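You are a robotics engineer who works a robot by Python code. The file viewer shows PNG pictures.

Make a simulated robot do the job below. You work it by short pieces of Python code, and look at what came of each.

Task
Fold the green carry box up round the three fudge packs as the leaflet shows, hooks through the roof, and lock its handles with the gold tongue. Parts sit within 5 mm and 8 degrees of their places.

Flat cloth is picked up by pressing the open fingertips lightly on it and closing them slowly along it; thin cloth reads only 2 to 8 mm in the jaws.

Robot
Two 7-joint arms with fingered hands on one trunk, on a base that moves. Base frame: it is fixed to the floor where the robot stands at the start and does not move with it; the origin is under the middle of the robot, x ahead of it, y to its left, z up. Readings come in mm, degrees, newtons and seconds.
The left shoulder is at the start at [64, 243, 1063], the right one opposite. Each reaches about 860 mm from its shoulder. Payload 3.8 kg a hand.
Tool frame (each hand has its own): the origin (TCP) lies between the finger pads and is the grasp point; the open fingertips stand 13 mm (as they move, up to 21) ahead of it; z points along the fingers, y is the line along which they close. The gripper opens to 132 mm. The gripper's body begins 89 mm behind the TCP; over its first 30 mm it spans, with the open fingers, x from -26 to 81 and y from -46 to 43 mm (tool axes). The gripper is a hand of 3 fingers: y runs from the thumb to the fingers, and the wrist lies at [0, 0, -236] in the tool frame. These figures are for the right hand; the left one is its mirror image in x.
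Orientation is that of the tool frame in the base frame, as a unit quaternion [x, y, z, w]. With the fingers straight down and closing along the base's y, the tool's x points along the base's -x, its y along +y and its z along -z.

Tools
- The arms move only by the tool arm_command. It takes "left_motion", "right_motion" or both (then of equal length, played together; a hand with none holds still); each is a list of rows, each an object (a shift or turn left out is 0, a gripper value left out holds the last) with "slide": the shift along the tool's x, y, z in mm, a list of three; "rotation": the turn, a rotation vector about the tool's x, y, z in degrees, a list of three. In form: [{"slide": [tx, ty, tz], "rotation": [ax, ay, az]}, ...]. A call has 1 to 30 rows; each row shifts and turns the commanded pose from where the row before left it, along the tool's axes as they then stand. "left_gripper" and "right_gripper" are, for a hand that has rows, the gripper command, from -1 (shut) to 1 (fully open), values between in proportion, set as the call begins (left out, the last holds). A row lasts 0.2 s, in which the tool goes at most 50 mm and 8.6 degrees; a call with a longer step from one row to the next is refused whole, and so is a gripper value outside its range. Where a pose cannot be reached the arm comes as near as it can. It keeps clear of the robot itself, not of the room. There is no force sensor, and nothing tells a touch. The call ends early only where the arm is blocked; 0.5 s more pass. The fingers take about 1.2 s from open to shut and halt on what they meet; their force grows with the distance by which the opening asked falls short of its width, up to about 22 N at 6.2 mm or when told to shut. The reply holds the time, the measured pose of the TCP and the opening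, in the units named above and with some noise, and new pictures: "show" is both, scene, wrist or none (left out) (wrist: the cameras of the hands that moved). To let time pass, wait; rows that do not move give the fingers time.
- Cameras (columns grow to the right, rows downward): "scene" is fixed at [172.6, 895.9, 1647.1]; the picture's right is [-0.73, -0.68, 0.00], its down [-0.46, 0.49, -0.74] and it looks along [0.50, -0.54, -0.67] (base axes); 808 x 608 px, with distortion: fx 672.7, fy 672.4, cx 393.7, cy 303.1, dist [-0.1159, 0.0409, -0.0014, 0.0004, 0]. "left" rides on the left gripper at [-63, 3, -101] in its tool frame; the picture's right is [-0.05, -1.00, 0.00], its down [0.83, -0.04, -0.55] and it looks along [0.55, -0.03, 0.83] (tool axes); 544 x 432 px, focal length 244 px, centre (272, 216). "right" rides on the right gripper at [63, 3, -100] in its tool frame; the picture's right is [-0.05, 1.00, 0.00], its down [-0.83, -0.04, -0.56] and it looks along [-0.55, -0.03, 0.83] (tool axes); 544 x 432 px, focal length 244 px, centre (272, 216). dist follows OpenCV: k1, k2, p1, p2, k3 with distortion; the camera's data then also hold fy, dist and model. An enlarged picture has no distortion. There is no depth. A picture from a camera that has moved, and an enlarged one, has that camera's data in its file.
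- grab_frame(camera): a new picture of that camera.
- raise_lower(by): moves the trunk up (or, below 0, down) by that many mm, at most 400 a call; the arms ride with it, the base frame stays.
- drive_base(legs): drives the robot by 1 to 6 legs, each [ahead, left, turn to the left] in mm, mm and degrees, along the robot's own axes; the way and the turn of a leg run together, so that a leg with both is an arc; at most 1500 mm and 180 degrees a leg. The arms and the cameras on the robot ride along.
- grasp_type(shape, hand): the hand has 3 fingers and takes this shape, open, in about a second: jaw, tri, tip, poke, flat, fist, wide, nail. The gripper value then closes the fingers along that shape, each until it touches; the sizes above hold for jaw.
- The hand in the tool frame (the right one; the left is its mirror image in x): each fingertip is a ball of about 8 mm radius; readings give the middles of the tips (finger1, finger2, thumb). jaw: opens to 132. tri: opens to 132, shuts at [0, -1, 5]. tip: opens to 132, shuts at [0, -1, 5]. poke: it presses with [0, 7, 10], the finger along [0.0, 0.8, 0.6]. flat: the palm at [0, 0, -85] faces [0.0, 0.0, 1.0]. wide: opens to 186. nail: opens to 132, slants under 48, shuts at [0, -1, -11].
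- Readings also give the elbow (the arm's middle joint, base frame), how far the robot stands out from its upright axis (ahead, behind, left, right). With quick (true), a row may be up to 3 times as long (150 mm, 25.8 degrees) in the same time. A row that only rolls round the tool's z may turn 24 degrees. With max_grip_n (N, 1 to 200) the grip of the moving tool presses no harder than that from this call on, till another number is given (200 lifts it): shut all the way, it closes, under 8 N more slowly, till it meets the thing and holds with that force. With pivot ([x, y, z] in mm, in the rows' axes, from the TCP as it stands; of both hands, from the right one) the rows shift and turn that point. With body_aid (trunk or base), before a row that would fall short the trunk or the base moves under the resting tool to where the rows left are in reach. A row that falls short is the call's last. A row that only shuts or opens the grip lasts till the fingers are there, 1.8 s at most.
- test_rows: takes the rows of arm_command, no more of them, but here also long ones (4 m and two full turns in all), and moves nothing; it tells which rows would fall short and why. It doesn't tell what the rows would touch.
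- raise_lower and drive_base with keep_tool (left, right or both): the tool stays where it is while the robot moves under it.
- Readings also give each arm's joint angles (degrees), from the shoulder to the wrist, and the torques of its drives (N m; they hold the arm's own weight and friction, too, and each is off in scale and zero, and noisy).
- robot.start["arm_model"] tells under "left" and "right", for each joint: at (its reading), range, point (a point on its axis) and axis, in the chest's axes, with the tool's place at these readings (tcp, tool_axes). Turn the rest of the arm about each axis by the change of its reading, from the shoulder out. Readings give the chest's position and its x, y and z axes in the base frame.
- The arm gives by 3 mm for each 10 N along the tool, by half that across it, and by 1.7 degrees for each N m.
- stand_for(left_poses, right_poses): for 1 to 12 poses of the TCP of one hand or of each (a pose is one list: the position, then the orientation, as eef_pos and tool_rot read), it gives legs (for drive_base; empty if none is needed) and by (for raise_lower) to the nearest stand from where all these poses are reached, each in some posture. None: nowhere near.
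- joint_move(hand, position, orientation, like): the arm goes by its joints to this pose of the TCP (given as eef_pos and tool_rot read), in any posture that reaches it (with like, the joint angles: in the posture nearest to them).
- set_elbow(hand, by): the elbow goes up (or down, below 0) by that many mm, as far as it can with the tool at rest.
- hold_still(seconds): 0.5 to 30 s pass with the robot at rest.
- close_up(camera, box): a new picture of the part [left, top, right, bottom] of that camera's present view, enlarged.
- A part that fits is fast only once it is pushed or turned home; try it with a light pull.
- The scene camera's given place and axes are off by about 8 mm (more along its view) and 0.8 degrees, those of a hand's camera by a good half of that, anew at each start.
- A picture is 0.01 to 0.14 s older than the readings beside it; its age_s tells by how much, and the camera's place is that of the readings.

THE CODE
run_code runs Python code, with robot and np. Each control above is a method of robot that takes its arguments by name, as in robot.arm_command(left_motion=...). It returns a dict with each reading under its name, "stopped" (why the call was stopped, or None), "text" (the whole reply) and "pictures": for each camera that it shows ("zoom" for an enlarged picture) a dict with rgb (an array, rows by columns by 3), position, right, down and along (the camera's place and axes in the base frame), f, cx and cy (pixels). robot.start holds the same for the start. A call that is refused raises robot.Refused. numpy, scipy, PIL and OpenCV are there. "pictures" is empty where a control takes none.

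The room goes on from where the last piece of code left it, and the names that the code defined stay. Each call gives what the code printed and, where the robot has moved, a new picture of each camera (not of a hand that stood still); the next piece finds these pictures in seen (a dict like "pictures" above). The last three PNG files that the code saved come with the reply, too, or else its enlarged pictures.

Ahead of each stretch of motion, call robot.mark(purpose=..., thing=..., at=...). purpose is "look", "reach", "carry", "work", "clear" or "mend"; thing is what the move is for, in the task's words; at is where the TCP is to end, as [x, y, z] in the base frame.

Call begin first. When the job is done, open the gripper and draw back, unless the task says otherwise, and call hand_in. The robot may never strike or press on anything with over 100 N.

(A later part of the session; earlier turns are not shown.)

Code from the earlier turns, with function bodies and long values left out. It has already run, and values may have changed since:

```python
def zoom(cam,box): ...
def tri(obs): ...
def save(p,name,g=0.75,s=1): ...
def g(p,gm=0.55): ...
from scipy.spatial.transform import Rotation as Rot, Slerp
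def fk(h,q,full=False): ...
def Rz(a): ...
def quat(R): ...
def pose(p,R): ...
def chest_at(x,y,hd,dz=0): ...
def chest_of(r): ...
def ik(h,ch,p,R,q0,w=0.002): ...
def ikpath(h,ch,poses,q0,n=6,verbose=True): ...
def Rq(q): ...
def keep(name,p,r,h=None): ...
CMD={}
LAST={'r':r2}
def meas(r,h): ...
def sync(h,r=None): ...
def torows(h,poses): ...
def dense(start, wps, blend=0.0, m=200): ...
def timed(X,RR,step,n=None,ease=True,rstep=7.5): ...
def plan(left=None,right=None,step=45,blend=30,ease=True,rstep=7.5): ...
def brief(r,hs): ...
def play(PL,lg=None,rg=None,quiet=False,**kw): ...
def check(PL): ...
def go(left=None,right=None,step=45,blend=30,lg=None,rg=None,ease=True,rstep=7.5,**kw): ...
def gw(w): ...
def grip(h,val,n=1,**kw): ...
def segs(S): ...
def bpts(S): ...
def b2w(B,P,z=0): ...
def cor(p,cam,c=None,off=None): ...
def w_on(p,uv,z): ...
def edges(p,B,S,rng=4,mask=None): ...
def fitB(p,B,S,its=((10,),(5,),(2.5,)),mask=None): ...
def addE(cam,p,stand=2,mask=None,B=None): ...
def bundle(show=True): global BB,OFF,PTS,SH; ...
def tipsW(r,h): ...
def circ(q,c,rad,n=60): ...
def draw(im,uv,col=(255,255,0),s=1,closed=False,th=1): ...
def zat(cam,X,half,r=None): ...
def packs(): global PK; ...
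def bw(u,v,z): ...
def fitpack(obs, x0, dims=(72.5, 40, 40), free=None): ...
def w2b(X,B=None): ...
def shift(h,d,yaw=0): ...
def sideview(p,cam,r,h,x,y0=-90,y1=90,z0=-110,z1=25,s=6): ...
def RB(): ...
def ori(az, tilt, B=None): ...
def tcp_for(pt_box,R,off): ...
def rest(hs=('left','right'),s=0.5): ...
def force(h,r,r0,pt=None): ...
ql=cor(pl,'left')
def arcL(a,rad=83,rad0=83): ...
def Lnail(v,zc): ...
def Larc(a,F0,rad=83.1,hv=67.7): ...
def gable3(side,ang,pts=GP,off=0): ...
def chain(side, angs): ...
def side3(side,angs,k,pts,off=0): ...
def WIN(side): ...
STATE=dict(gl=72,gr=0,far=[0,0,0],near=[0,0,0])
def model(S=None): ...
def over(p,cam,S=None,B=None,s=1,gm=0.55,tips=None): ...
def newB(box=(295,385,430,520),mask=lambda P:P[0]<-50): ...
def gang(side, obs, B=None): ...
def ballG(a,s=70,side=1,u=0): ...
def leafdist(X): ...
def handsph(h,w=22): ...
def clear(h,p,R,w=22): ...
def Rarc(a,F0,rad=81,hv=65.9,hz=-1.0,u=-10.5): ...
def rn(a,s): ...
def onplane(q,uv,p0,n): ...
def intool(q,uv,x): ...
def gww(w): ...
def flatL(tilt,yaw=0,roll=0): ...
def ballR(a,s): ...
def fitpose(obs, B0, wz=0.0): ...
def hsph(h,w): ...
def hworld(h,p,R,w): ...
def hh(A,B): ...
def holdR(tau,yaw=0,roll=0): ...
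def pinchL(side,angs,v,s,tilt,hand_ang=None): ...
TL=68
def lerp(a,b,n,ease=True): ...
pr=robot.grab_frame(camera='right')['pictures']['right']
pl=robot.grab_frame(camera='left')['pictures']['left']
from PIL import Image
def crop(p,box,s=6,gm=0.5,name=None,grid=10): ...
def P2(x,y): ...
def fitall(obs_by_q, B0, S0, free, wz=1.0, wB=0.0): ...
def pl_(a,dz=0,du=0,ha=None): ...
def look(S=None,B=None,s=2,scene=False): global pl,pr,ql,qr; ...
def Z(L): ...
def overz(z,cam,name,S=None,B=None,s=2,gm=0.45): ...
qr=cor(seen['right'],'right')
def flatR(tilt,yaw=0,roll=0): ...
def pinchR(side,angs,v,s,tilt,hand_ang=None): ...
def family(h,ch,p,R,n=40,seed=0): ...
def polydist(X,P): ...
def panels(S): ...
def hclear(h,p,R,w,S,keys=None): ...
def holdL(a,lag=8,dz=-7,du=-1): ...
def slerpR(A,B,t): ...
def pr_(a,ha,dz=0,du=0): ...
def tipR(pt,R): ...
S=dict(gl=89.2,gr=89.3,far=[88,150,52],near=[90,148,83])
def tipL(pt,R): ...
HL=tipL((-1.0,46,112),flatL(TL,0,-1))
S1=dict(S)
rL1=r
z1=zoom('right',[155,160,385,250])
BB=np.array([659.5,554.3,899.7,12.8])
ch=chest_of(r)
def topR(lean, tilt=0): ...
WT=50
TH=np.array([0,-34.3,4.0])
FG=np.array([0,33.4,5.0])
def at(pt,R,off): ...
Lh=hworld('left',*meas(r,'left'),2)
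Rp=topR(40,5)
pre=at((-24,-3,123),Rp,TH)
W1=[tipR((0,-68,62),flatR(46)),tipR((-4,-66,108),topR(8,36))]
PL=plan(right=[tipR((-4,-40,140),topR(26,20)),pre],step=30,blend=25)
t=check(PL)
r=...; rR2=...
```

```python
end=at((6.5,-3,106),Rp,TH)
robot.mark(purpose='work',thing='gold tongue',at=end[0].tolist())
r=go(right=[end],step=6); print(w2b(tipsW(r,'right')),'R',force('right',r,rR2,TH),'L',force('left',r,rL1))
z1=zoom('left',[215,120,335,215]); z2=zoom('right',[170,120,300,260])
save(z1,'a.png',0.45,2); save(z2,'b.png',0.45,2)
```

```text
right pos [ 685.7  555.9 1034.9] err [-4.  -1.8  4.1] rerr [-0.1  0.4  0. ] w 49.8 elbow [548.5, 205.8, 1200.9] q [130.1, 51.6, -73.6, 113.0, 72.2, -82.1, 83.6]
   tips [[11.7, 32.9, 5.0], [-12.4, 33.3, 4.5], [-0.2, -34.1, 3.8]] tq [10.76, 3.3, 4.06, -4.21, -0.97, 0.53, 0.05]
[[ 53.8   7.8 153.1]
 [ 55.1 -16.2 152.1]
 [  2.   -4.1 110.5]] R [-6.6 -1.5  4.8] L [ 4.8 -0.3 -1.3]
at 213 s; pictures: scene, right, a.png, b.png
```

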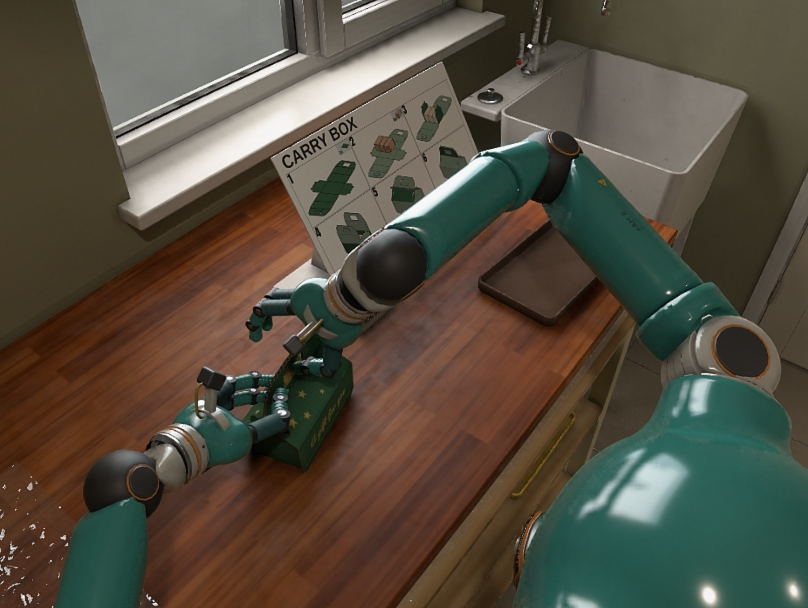

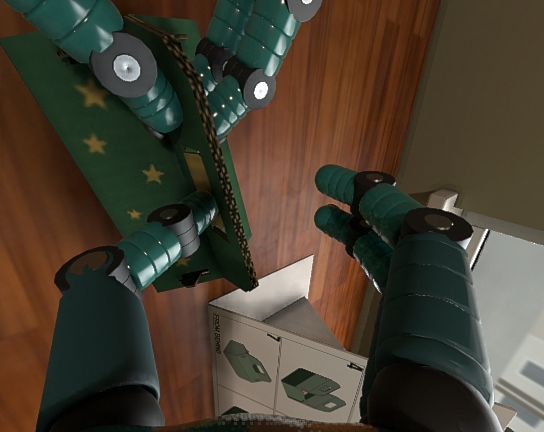

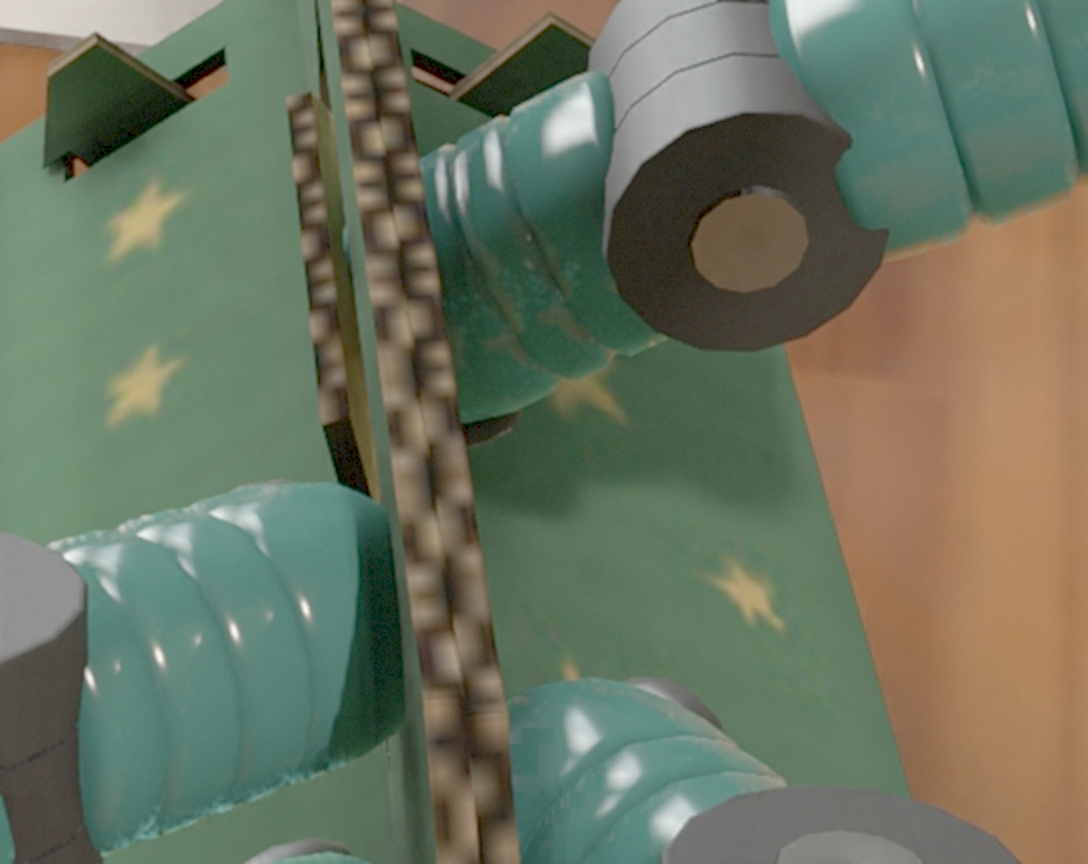

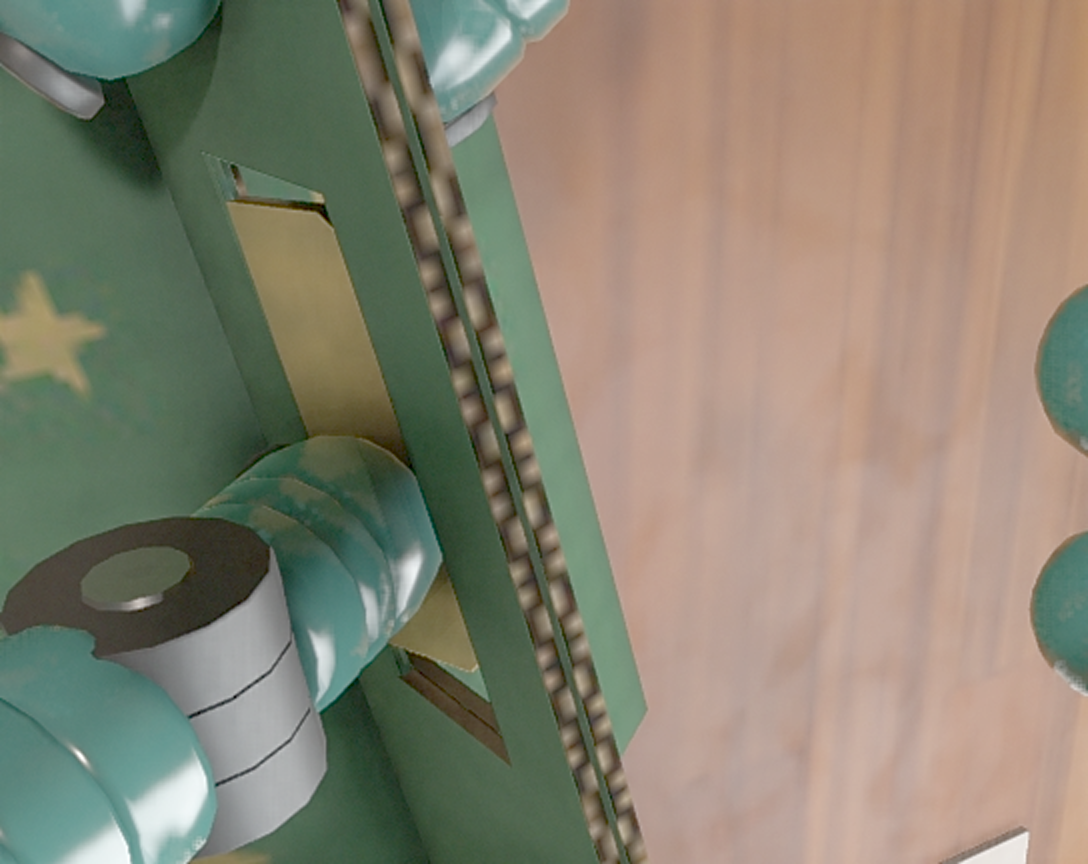

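```python
robot.mark(purpose='mend',thing='carry box, held by its handles',at=shift('left',(0,0,-7))[0].tolist())
r=play({'left':[CMD['left'],shift('left',(0,0,-3.5)),shift('left',(0,0,-7))]},lg=-1,max_grip_n=200)
print(w2b(tipsW(r,'right')),'R',force('right',r,rR2,TH),'L',force('left',r,rL1))
look()
crop(pl,(180,90,350,340),4,name='a.png')
```

```text
left pos [ 649.7  601.1 1012.3] err [ 1.1 -1.1  5.9] rerr [-0.6 -0.2  0.4] w 0.2 elbow [385.9, 1012.6, 1034.0] q [76.8, 72.9, -36.1, 111.0, 126.0, -44.8, 47.4]
   tips [[-12.2, 9.5, 4.6], [11.7, 9.8, 3.8], [0.3, -5.5, 4.4]] tq [6.76, 8.01, 2.98, 0.46, -0.51, -1.46, -0.1]
[[ 53.8   7.7 153.3]
 [ 55.1 -16.4 152.2]
 [  2.2  -4.2 110.4]] R [-4.9 -0.8  3.8] L [ 2.2 -4.4  9.3]
at 214 s; pictures: scene, r.png, l.png, a.png
```

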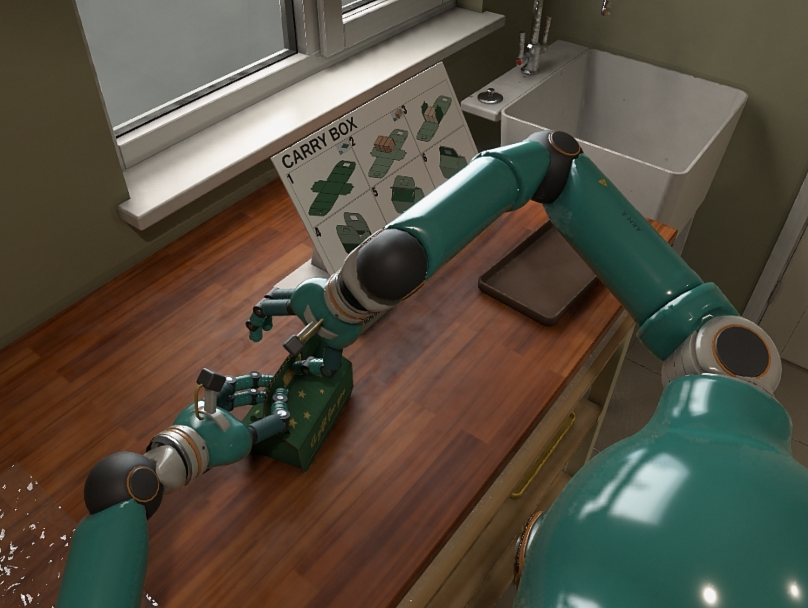

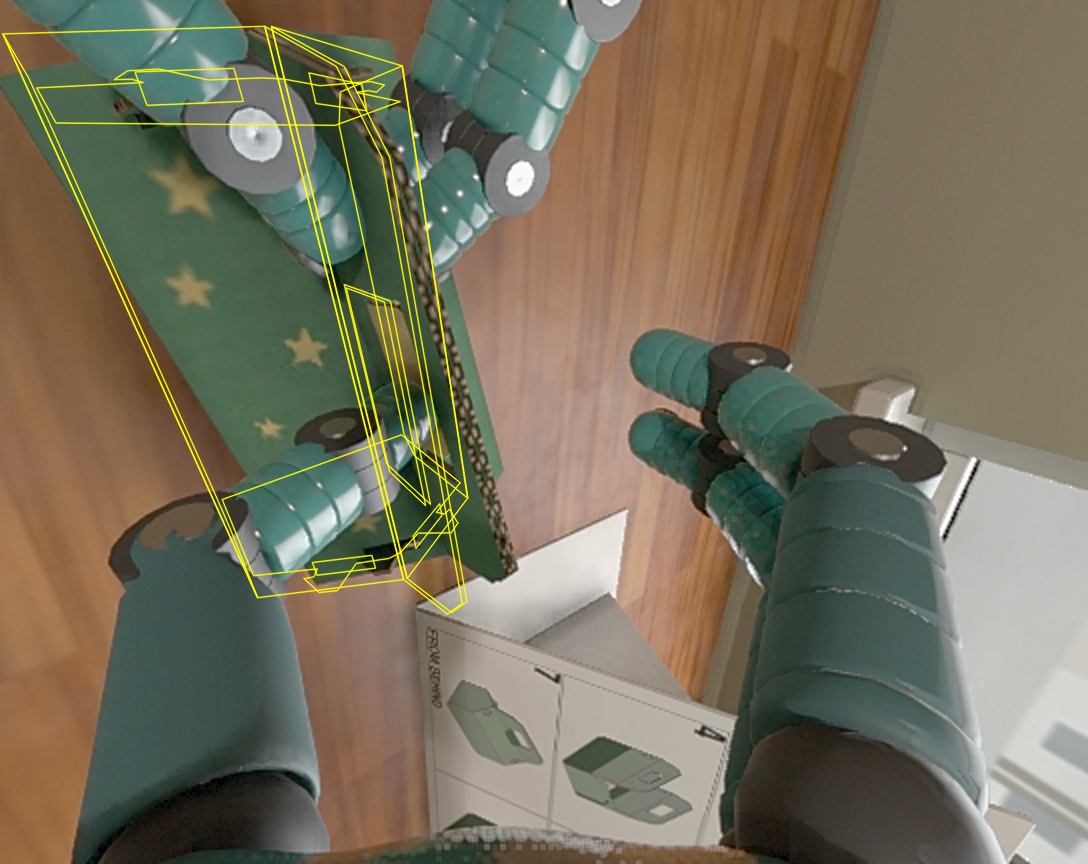

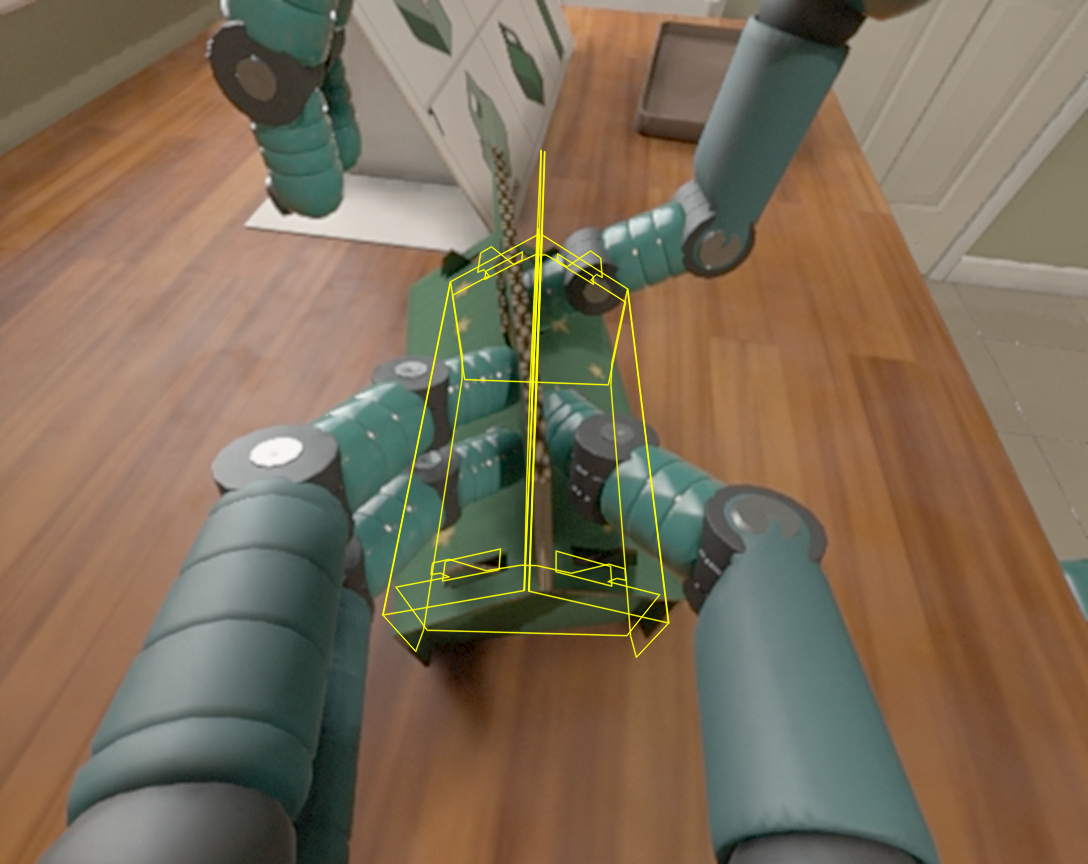

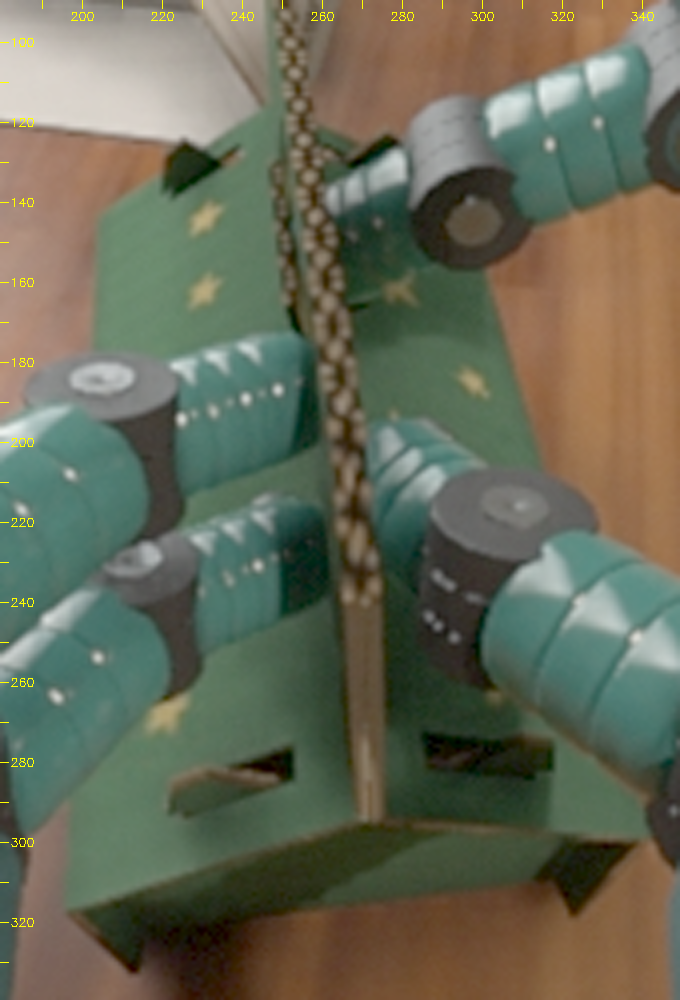

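```python
OL=[(k,np.array(v,float)) for k,v in [(('far',1,(78.4,0),0),(197,317)),(('near',1,(78.4,0),0),(340,299.5)),(('far',0,(78.4,8.2),0),(213.5,332)),(('near',0,(78.4,8.2),0),(323,317.5)),(('far',1,(78.4,50.6),0),(271,295)),(('far',1,(-78.4,0),.8),(204,143.5)),(('far',2,(-52.1,47.4),0),(249,75))]]
OR=Z([(('near',1,(78.4,0),.8),(-2,76)),(('far',1,(78.4,0),.8),(391,39)),(('near',2,(-52.1,47.4),0),(511,572)),(('near',2,(-66.3,35.3),.8),(494,581)),(('far',1,(-78.4,0),.8),(503,468))])
S=dict(STATE); S['far']=[89,148,90]; S['near']=[90,148,90]
B,S,res=fitall([(ql,OL),(qr,OR)],BB+[8,0,0,9],S,[('far',2),('near',2)],wz=0.5); print(B,S,res,(B[:3]-BB[:3])@RB())
B1,_,res=fitall([(qr,OR)],B,S,[],wz=0.5); print(B1,res)
B2,_,res=fitall([(ql,OL)],B,S,[],wz=0.5); print(B2,res)
print('thumb',w2b(tipsW(r,'right'),B),'left',w2b(tipsW(r,'left'),B))
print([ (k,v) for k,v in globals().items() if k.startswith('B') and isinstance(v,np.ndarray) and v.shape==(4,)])
Image.fromarray(over(pr,'right',S,B,s=2)).save('r.png'); Image.fromarray(over(pl,'left',S,B,s=2)).save('l.png')
```

```text
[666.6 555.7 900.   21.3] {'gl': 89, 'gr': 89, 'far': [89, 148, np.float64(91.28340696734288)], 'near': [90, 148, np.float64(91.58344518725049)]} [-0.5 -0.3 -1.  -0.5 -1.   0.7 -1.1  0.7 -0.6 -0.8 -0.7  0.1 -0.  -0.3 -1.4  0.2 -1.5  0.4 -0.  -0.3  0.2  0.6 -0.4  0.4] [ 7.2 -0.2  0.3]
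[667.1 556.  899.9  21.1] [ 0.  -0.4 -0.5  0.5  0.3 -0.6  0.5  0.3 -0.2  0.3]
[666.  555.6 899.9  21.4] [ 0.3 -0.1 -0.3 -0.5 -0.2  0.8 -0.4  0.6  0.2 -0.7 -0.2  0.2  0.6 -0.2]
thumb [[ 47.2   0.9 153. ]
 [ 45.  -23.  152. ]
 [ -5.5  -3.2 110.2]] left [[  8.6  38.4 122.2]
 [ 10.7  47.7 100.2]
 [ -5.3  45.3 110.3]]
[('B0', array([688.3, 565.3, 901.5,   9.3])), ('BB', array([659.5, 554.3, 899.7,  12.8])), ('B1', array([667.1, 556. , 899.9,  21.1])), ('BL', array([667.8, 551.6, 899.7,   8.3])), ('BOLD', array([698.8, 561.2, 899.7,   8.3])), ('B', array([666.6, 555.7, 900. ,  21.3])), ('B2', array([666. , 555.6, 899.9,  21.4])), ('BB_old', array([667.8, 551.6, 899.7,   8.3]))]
at 214 s; pictures: r.png, l.png
```

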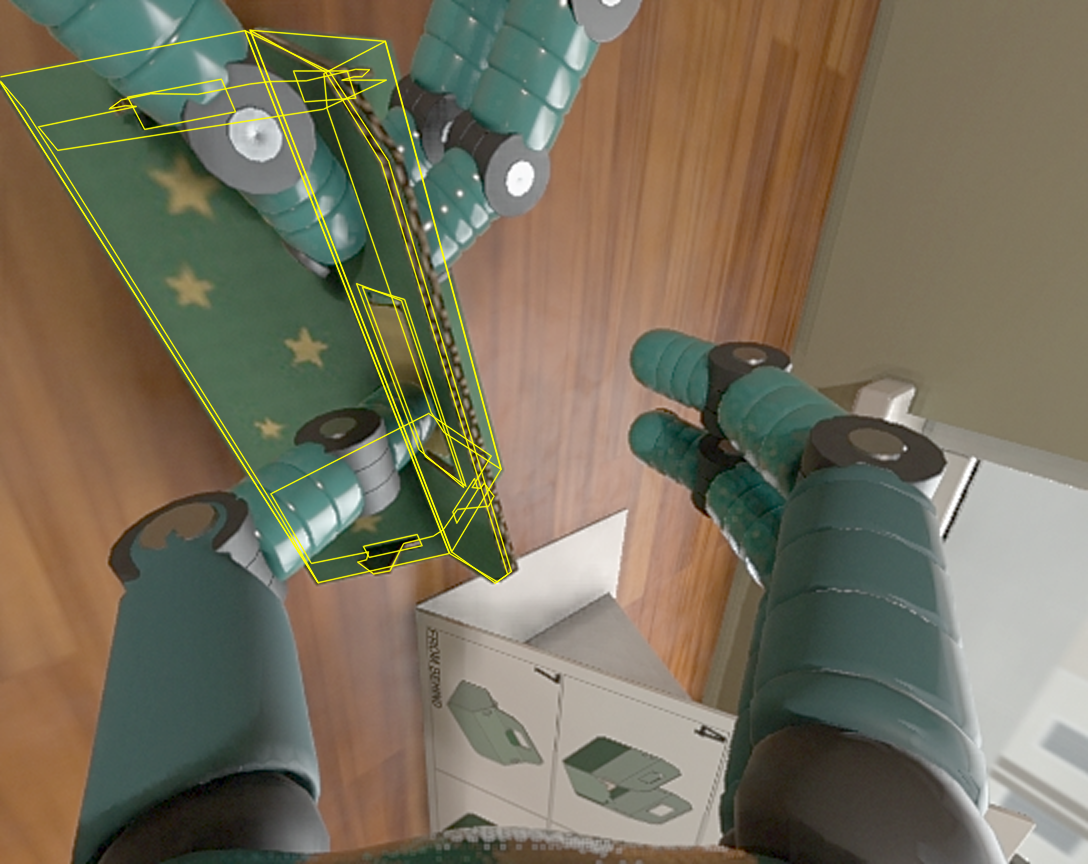

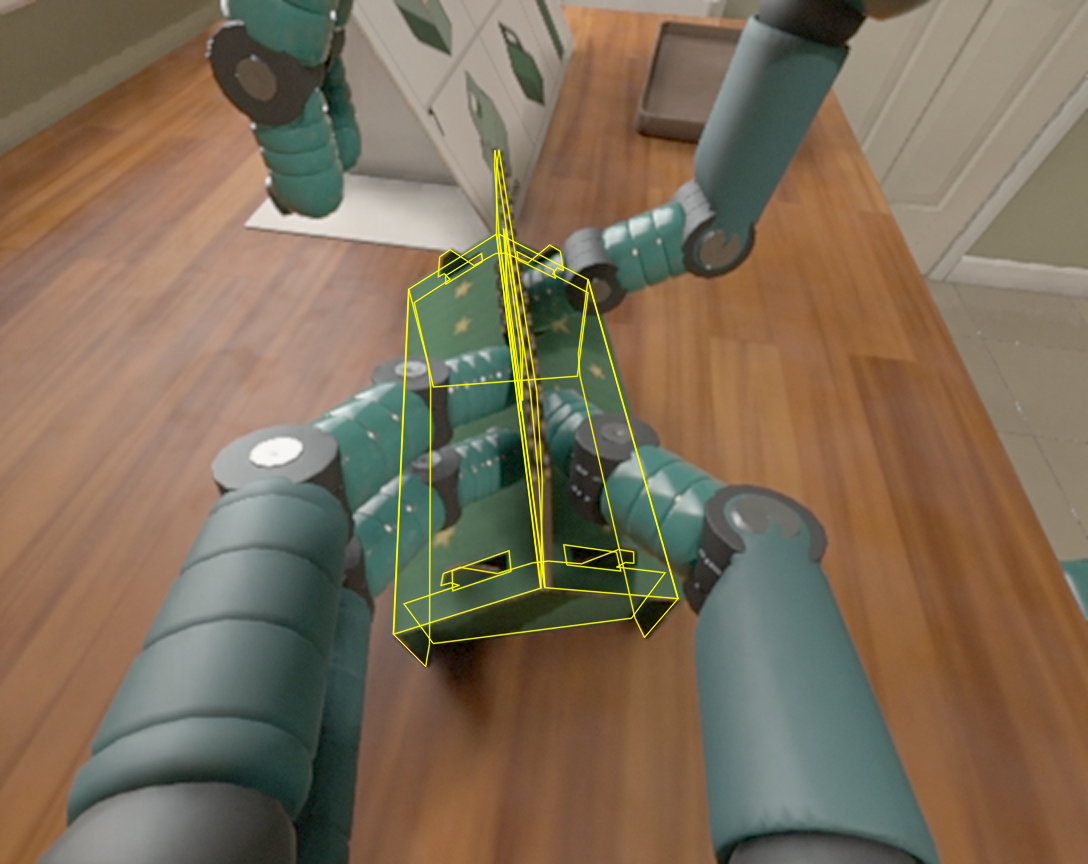

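```python
BB=np.array([666.6,555.7,899.7,21.3]); STATE.update(far=[89,148,90],near=[90,148,90])
Lh=hworld('left',*meas(r,'left'),2)
print('cmd thumb',w2b(CMD['right'][0]+CMD['right'][1]@TH))
W=[at((0,0,110.5),topR(55,4),TH),at((9,2,110.5),topR(56,4),TH)]
print([hh(Lh,hworld('right',*P,50)) for P in W]); ikpath('right',chest_of(r),W,r['right_joint angles'])
PL=plan(left=[shift('left',(-0.5,0,-2))],right=W,step=3,blend=3,rstep=5); t=check(PL)
if 'every row' in t:
    robot.mark(purpose='work',thing='gold tongue',at=W[-1][0].tolist())
    r=play(PL); print(w2b(tipsW(r,'right'))[2],'R',force('right',r,rR2,TH),'L',force('left',r,rL1))
    look(); z1=zoom('left',[195,105,315,200]); save(z1,'a.png',0.45,2)
```

```text
cmd thumb [ -1.1  -2.7 106. ]
[(np.float64(24.2), 29, 44), (np.float64(21.2), 29, 43)]
right [ 682.   561.4 1040.6] q [127.  56. -75. 125.  53. -77.  87.] err 0.0 max 0.0 elbow [ 544.  179. 1183.]
right [ 689.1  566.3 1040.9] q [126.  55. -76. 124.  51. -76.  87.] err 0.0 max 0.0 elbow [ 546.  183. 1181.]
9 rows: every row is in reach
left fingertips at the last pose, as now bent (base frame): [[659.0, 595.0, 1015.0], [656.0, 605.0, 993.0], [642.0, 597.0, 1004.0]]
right fingertips at the last pose, as now bent (base frame): [[705.0, 584.0, 1065.0], [715.0, 562.0, 1065.0], [674.0, 560.0, 1011.0]]
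left pos [ 649.5  603.7 1013.3] err [1.4 1.7 8.9] rerr [-0.6 -0.4  1. ] w 0.4 elbow [386.6, 1014.3, 1030.0] q [76.7, 73.4, -35.7, 111.2, 125.8, -44.4, 47.6]
   tips [[-11.6, 11.4, 4.2], [11.7, 9.8, 3.8], [0.3, -5.5, 4.4]] tq [6.18, 5.01, 0.67, 4.96, 0.32, -2.48, -0.1]
right pos [ 684.   563.2 1040.1] err [-5.1 -3.1 -0.8] rerr [-0.7  0.5 -0. ] w 51.2 elbow [544.4, 179.3, 1186.4] q [128.0, 55.7, -76.1, 124.9, 53.4, -76.6, 87.3]
   tips [[11.7, 32.9, 5.0], [-12.4, 33.3, 4.5], [0.1, -36.3, 4.7]] tq [13.27, 2.02, 6.64, -5.37, -2.25, 1.23, 0.14]
[  2.1   0.9 107.9] R [-12.5  -4.8   0.8] L [ 9.5  1.7 12.4]
at 216 s; pictures: scene, right, r.png, l.png, a.png
```

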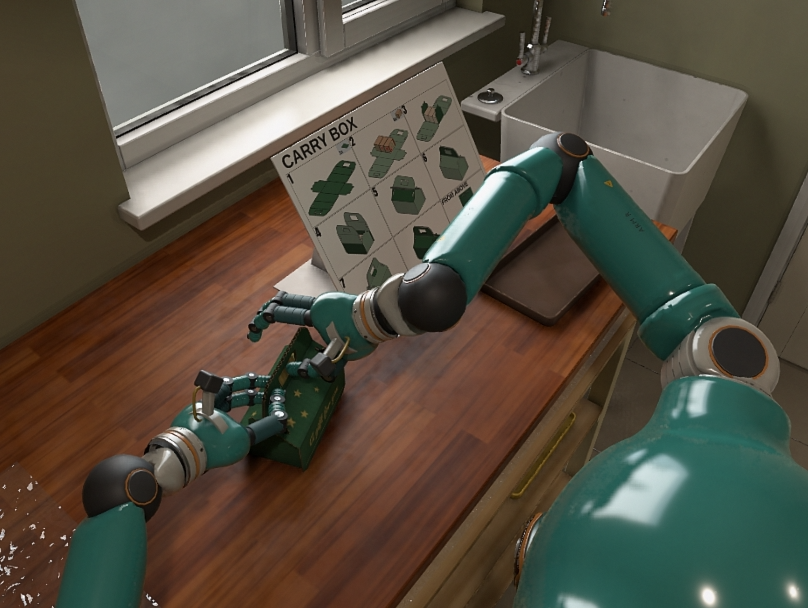

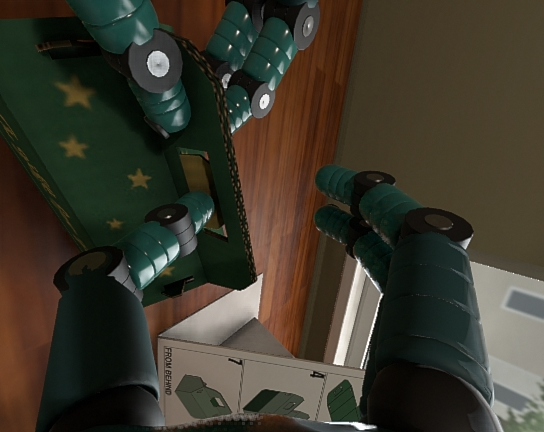

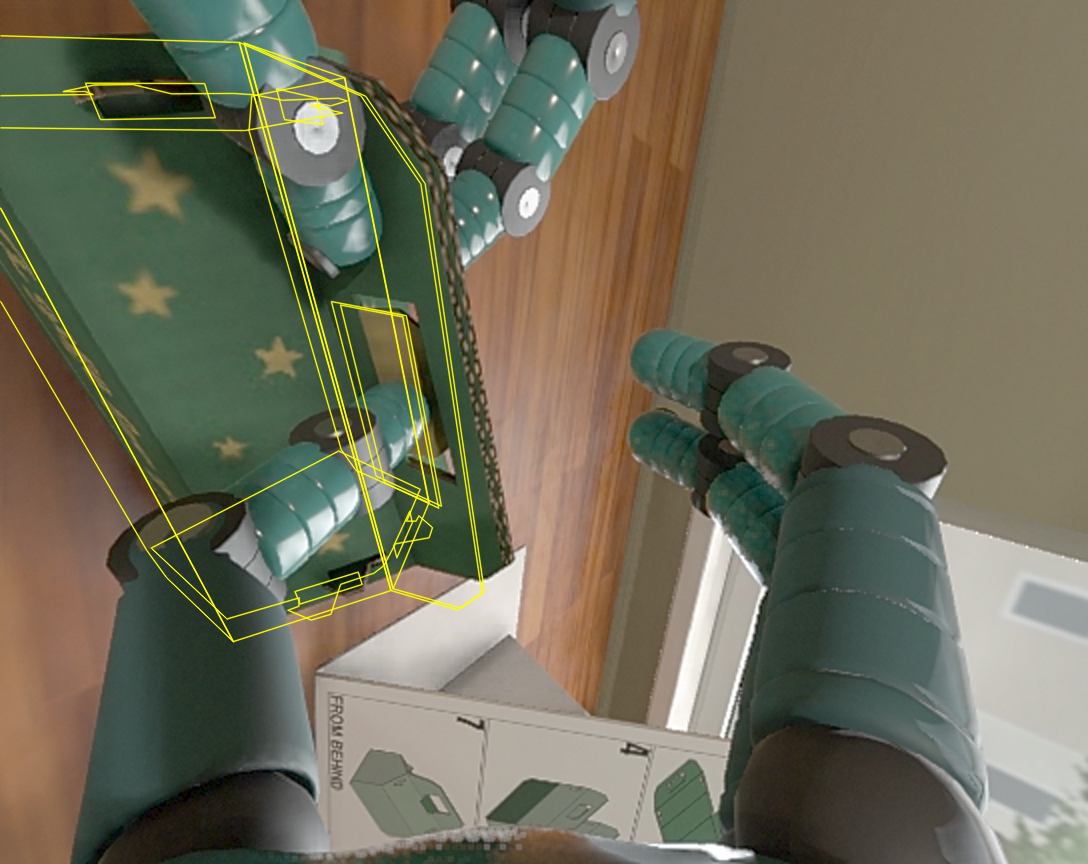

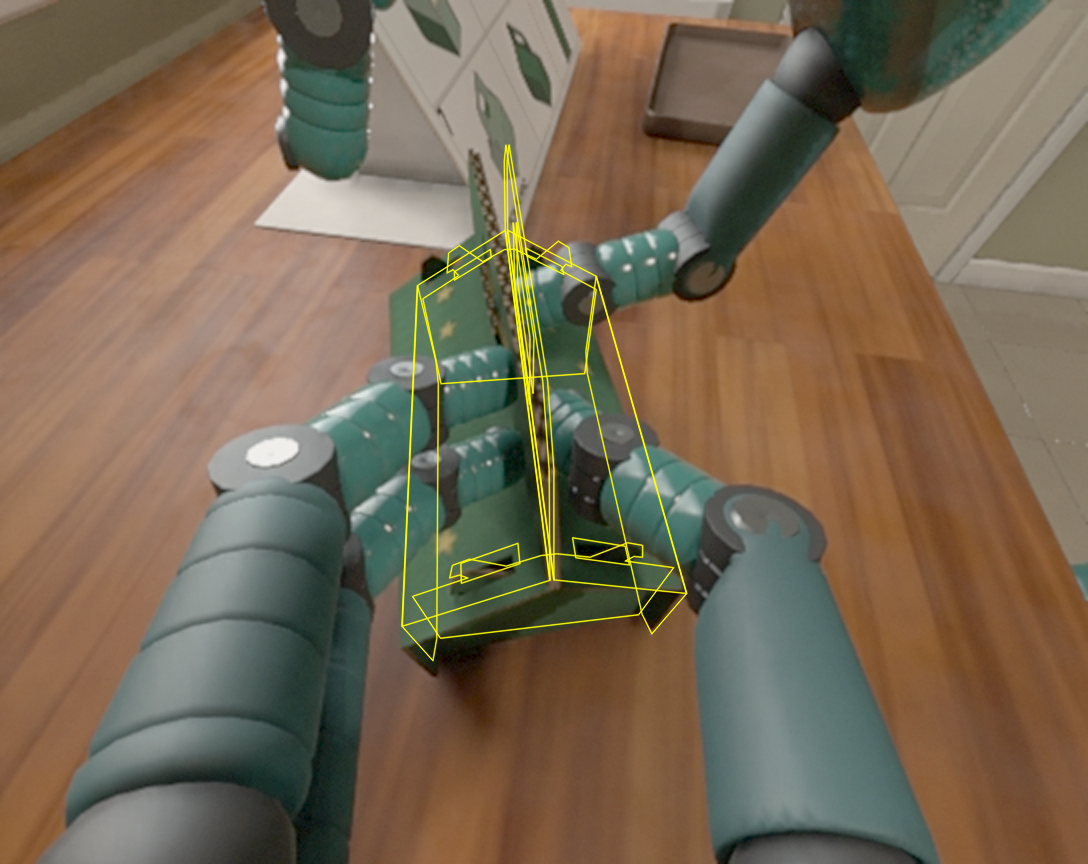

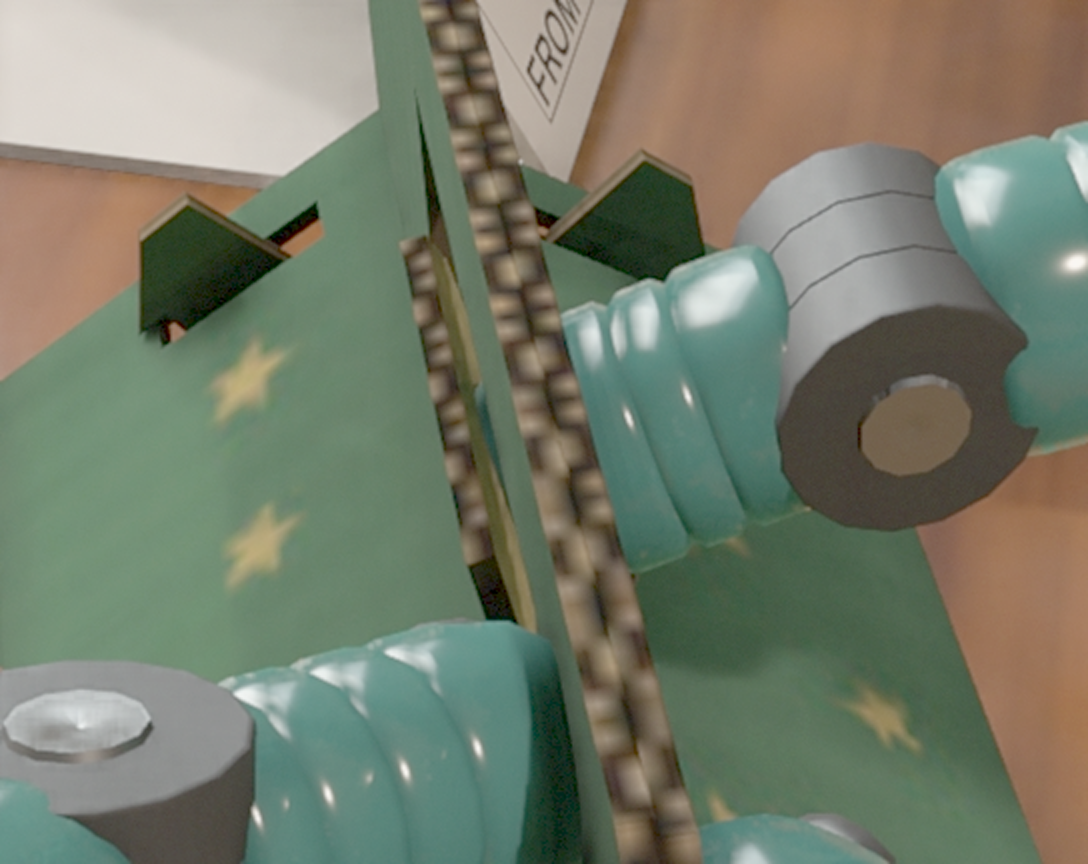

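```python
crop(pl,(180,60,360,345),3,name='a.png'); z2=zoom('right',[150,130,280,300]); save(z2,'b.png',0.45,2)
```

```text
at 216 s; pictures: a.png, b.png
```

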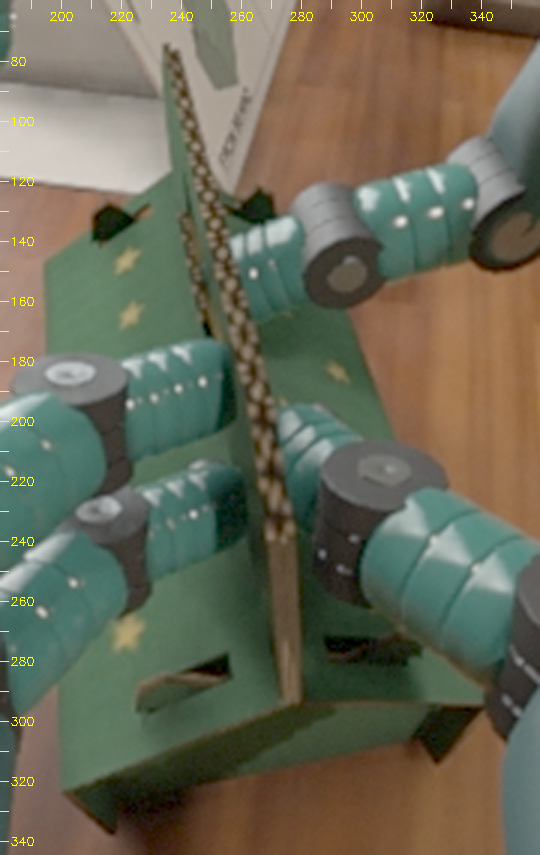

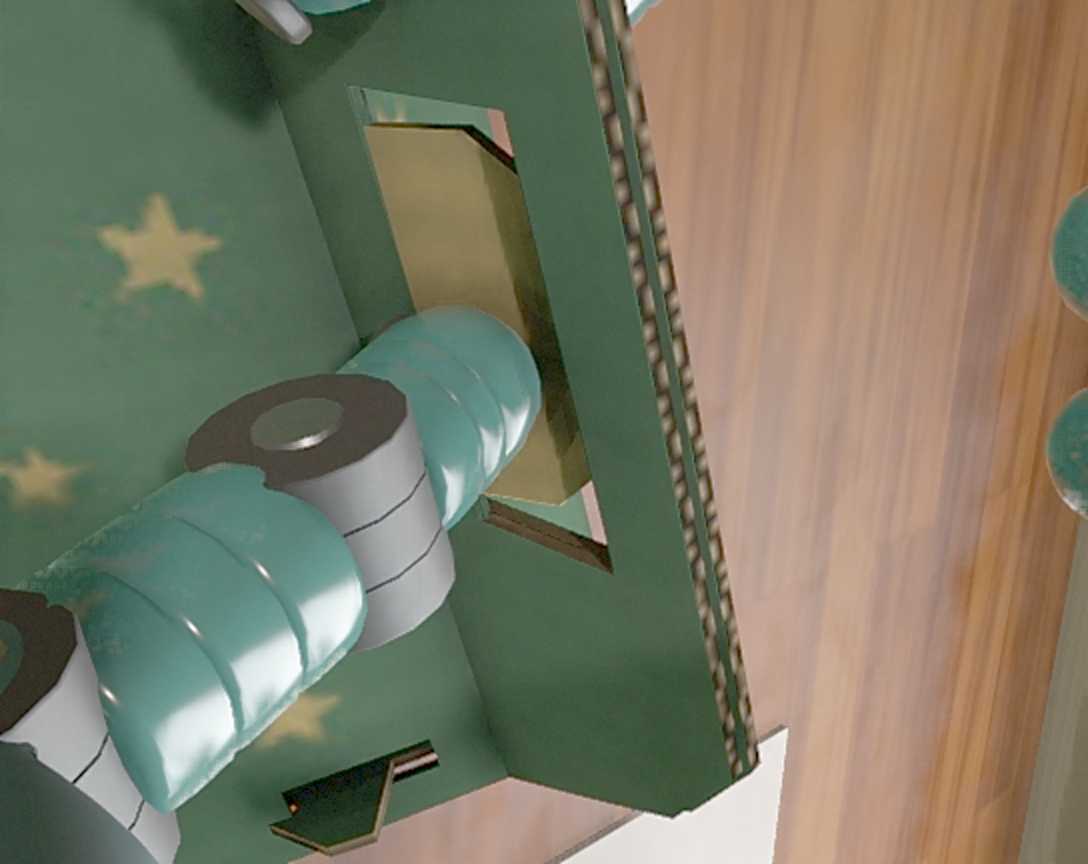

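```python
OL=[(k,np.array(v,float)) for k,v in [(('far',1,(78.4,0),0),(201,324.5)),(('far',0,(78.4,8.2),0),(217,337.5)),(('near',0,(78.4,8.2),0),(325,313.5)),(('far',1,(78.4,50.6),0),(275,293.5)),(('far',1,(-78.4,0),.8),(194.5,148)),(('far',2,(-52.1,47.4),0),(235,74.5)),(('far',1,(-78.4,50.6),.8),(236.5,117))]]
OR=Z([(('near',2,(26.3,12.8),.8),(347,86)),(('near',2,(26.3,35.4),.8),(503,110)),(('near',2,(-26.3,35.4),.8),(613,573)),(('near',2,(-26.3,12.8),.8),(484,520)),(('near',2,(-78.4,0),.8),(508,777)),(('near',2,(-66.3,35.3),.8),(676,816)),(('near',2,(-52.1,47.4),.8),(731,780))])
S=dict(STATE)
B,S,res=fitall([(ql,OL),(cor(z2,'right'),OR)],BB+[4,0,0,5],S,[('far',2),('near',2),('near',1)],wz=0.5); print(B,S,res)
B1,S1,res=fitall([(cor(z2,'right'),OR)],B,S,[],wz=0.01); print(B1,res)
print('thumb',w2b(tipsW(r,'right'),B)[2],w2b(tipsW(r,'right'),B1)[2],'left',w2b(tipsW(r,'left'),B))
BB=np.array([B[0],B[1],899.7,B[3]])
def sideR(psi,tilt): return Rz(-psi)@flatR(tilt)
WT=110; TH=np.array([0,-64.3,4.0])
Lh=hworld('left',*meas(r,'left'),2)
for psi,tl in ((60,80),(68,80),(75,80)):
    Rs=sideR(psi,tl); P=[at((-22,6,117),Rs,TH),at((5,12,110),Rs,TH)]
    ikpath('right',chest_of(r),P,r['right_joint angles'])
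    A=hworld('right',*P[1],WT); X=w2b(A[:,:3])
    print(psi,hh(Lh,A),clear('right',*P[1],WT),'fingers',min((polydist(X[:30],PP)-A[:30,3]).min() for PP in panels(STATE).values()).round(1),'thumb',np.round(X[[34,39,44]]).tolist())
```

```text
[671.8 560.1 899.3  26.3] {'gl': 89, 'gr': 89, 'far': [89, 148, np.float64(89.27667567809519)], 'near': [90, np.float64(146.55674336013521), np.float64(90.8652197807386)]} [ 0.1 -1.  -0.3  0.4 -0.   0.6  0.3  0.1 -1.3 -0.9  0.   0.3  0.1 -0.2 -0.8 -0.1 -0.   0.1  0.4  0.4 -0.9 -0.  -0.3 -0.1 -0.1  0.1  0.4 -0.3]
[672.5 560.  899.   26. ] [-0.2  0.   0.4  0.2  0.6  0.3 -0.7 -0.1 -0.3 -0.1 -0.1  0.1  0.4 -0.4]
thumb [ -4.5  -1.  108.3] [ -5.1  -0.6 108.6] left [[  8.4  38.5 123.5]
 [  9.2  47.4 101.9]
 [ -6.9  46.3 112. ]]
right [ 700.7  516.8 1017.4] q [ 76.  71. -44. 127.  37. -27. 138.] err 0.0 max 0.0 elbow [ 473.   44. 1017.]
right [ 722.3  534.1 1010.4] q [ 79.  67. -47. 122.  37. -27. 136.] err 0.0 max 0.0 elbow [ 489.   63. 1010.]
60 (np.float64(12.8), 29, 44) 67.4 fingers 38.7 thumb [[-42.0, -16.0, 120.0], [-14.0, 2.0, 114.0], [5.0, 12.0, 110.0]]
right [ 694.8  510.  1017.4] q [ 75.  69. -43. 133.  23. -40. 151.] err 0.0 max 0.0 elbow [ 475.   49. 1009.]
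right [ 716.4  527.4 1010.4] q [ 78.  65. -46. 128.  23. -39. 149.] err 0.0 max 0.0 elbow [ 490.   68. 1000.]
68 (np.float64(12.8), 29, 44) 69.0 fingers 38.8 thumb [[-45.0, -10.0, 120.0], [-15.0, 5.0, 114.0], [5.0, 12.0, 110.0]]
right [ 688.9  504.8 1017.4] q [ 78.  67. -46. 138.  16. -52. 159.] err 0.0 max 0.0 elbow [ 484.   58. 1009.]
right [ 710.5  522.2 1010.4] q [ 80.  63. -48. 132.  15. -51. 157.] err 0.0 max 0.0 elbow [497.  77. 999.]
75 (np.float64(12.8), 29, 44) 71.5 fingers 36.3 thumb [[-47.0, -3.0, 120.0], [-16.0, 8.0, 114.0], [5.0, 12.0, 110.0]]
at 216 s; pictures: none, as the robot has not moved
```

```python
TH50=np.array([0,-34.3,4.0]); Rc=CMD['right'][1]
back=at((-30,-1,119),Rc,TH50)
Rs=sideR(67,79); pre=at((-22,7,118),Rs,TH)
robot.mark(purpose='mend',thing='gold tongue',at=pre[0].tolist())
r=go(right=[back],step=14)
print('L',force('left',r,rL1),w2b(meas(r,'left')[0]))
Ws=[]
for t,pt in ((0.25,(-36,-4,124)),(0.5,(-38,-4,126)),(0.75,(-33,0,123))):
    Ws.append(at(pt,slerpR(Rc,Rs,t),TH))
PL=plan(right=Ws+[pre],step=30,blend=20)
q=np.array(r['right_joint angles']); ch=chest_of(r); Lh=hworld('left',*meas(r,'left'),2)
for i,(p,R) in enumerate(PL['right']):
    w=min(110,50+26*(i+1)); c=hclear('right',p,R,w,STATE); k=min(c,key=lambda k:c[k][0]); q,e,el=ik('right',ch,p,R,q,0.02)
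    print(i,k,c[k],'hh',hh(Lh,hworld('right',p,R,w))[0],clear('right',p,R,w),np.round(q),np.round(el))
check(PL)
z1=zoom('left',[195,105,315,200]); save(z1,'a.png',0.45,2)
```

```text
right pos [ 661.8  550.6 1049. ] err [ 1.5 -0.8 -0.4] rerr [ 0.1 -0.3 -0.1] w 47.7 elbow [540.0, 170.0, 1191.9] q [128.6, 57.7, -74.3, 130.6, 53.9, -79.7, 90.4]
   tips [[11.7, 32.9, 5.0], [-12.4, 33.3, 4.5], [0.6, -33.5, 3.6]] tq [12.45, 1.81, 4.95, -3.09, -0.5, 0.12, 0.02]
L [ 5.8  1.3 13.9] [ -0.7  48.2 113.3]
0 nearH (26.3, 44) hh 37.6 191.6 [128.  60. -73. 130.  55. -77.  91.] [ 537.  161. 1187.]
1 nearH (29.9, 44) hh 39.7 179.2 [125.  63. -70. 130.  56. -73.  94.] [ 530.  141. 1180.]
2 nearH (28.2, 44) hh 40.1 165.7 [123.  66. -68. 129.  58. -69.  96.] [ 523.  123. 1174.]
3 nearH (27.2, 44) hh 40.7 152.5 [120.  69. -66. 130.  58. -64. 100.] [ 516.  107. 1164.]
4 nearH (28.0, 44) hh 41.0 138.6 [116.  72. -64. 131.  56. -60. 105.] [ 509.   91. 1153.]
5 nearH (28.5, 44) hh 41.8 125.2 [112.  74. -62. 132.  55. -55. 111.] [ 501.   77. 1141.]
6 nearH (27.5, 44) hh 39.9 113.0 [108.  76. -60. 133.  52. -51. 117.] [ 495.   66. 1128.]
7 nearH (25.8, 44) hh 37.5 101.7 [103.  76. -58. 133.  48. -47. 123.] [ 490.   58. 1113.]
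8 nearH (23.8, 44) hh 35.7 91.2 [ 97.  77. -55. 133.  43. -44. 130.] [ 485.   50. 1096.]
9 nearH (20.4, 44) hh 31.5 83.1 [ 91.  76. -52. 134.  37. -42. 138.] [ 483.   47. 1075.]
10 nearH (16.6, 44) hh 27.6 76.7 [ 84.  74. -49. 133.  32. -40. 144.] [ 481.   46. 1049.]
11 nearH (13.9, 44) hh 25.5 73.3 [ 80.  72. -46. 133.  28. -39. 149.] [ 479.   47. 1029.]
12 nearH (12.7, 44) hh 24.7 72.1 [ 78.  71. -45. 133.  26. -39. 151.] [ 478.   48. 1020.]
13 rows: every row is in reach
right fingertips at the last pose, as now bent (base frame): [[724.0, 495.0, 1029.0], [722.0, 491.0, 1006.0], [673.0, 535.0, 1018.0]]
at 217 s; pictures: scene, right, a.png
```

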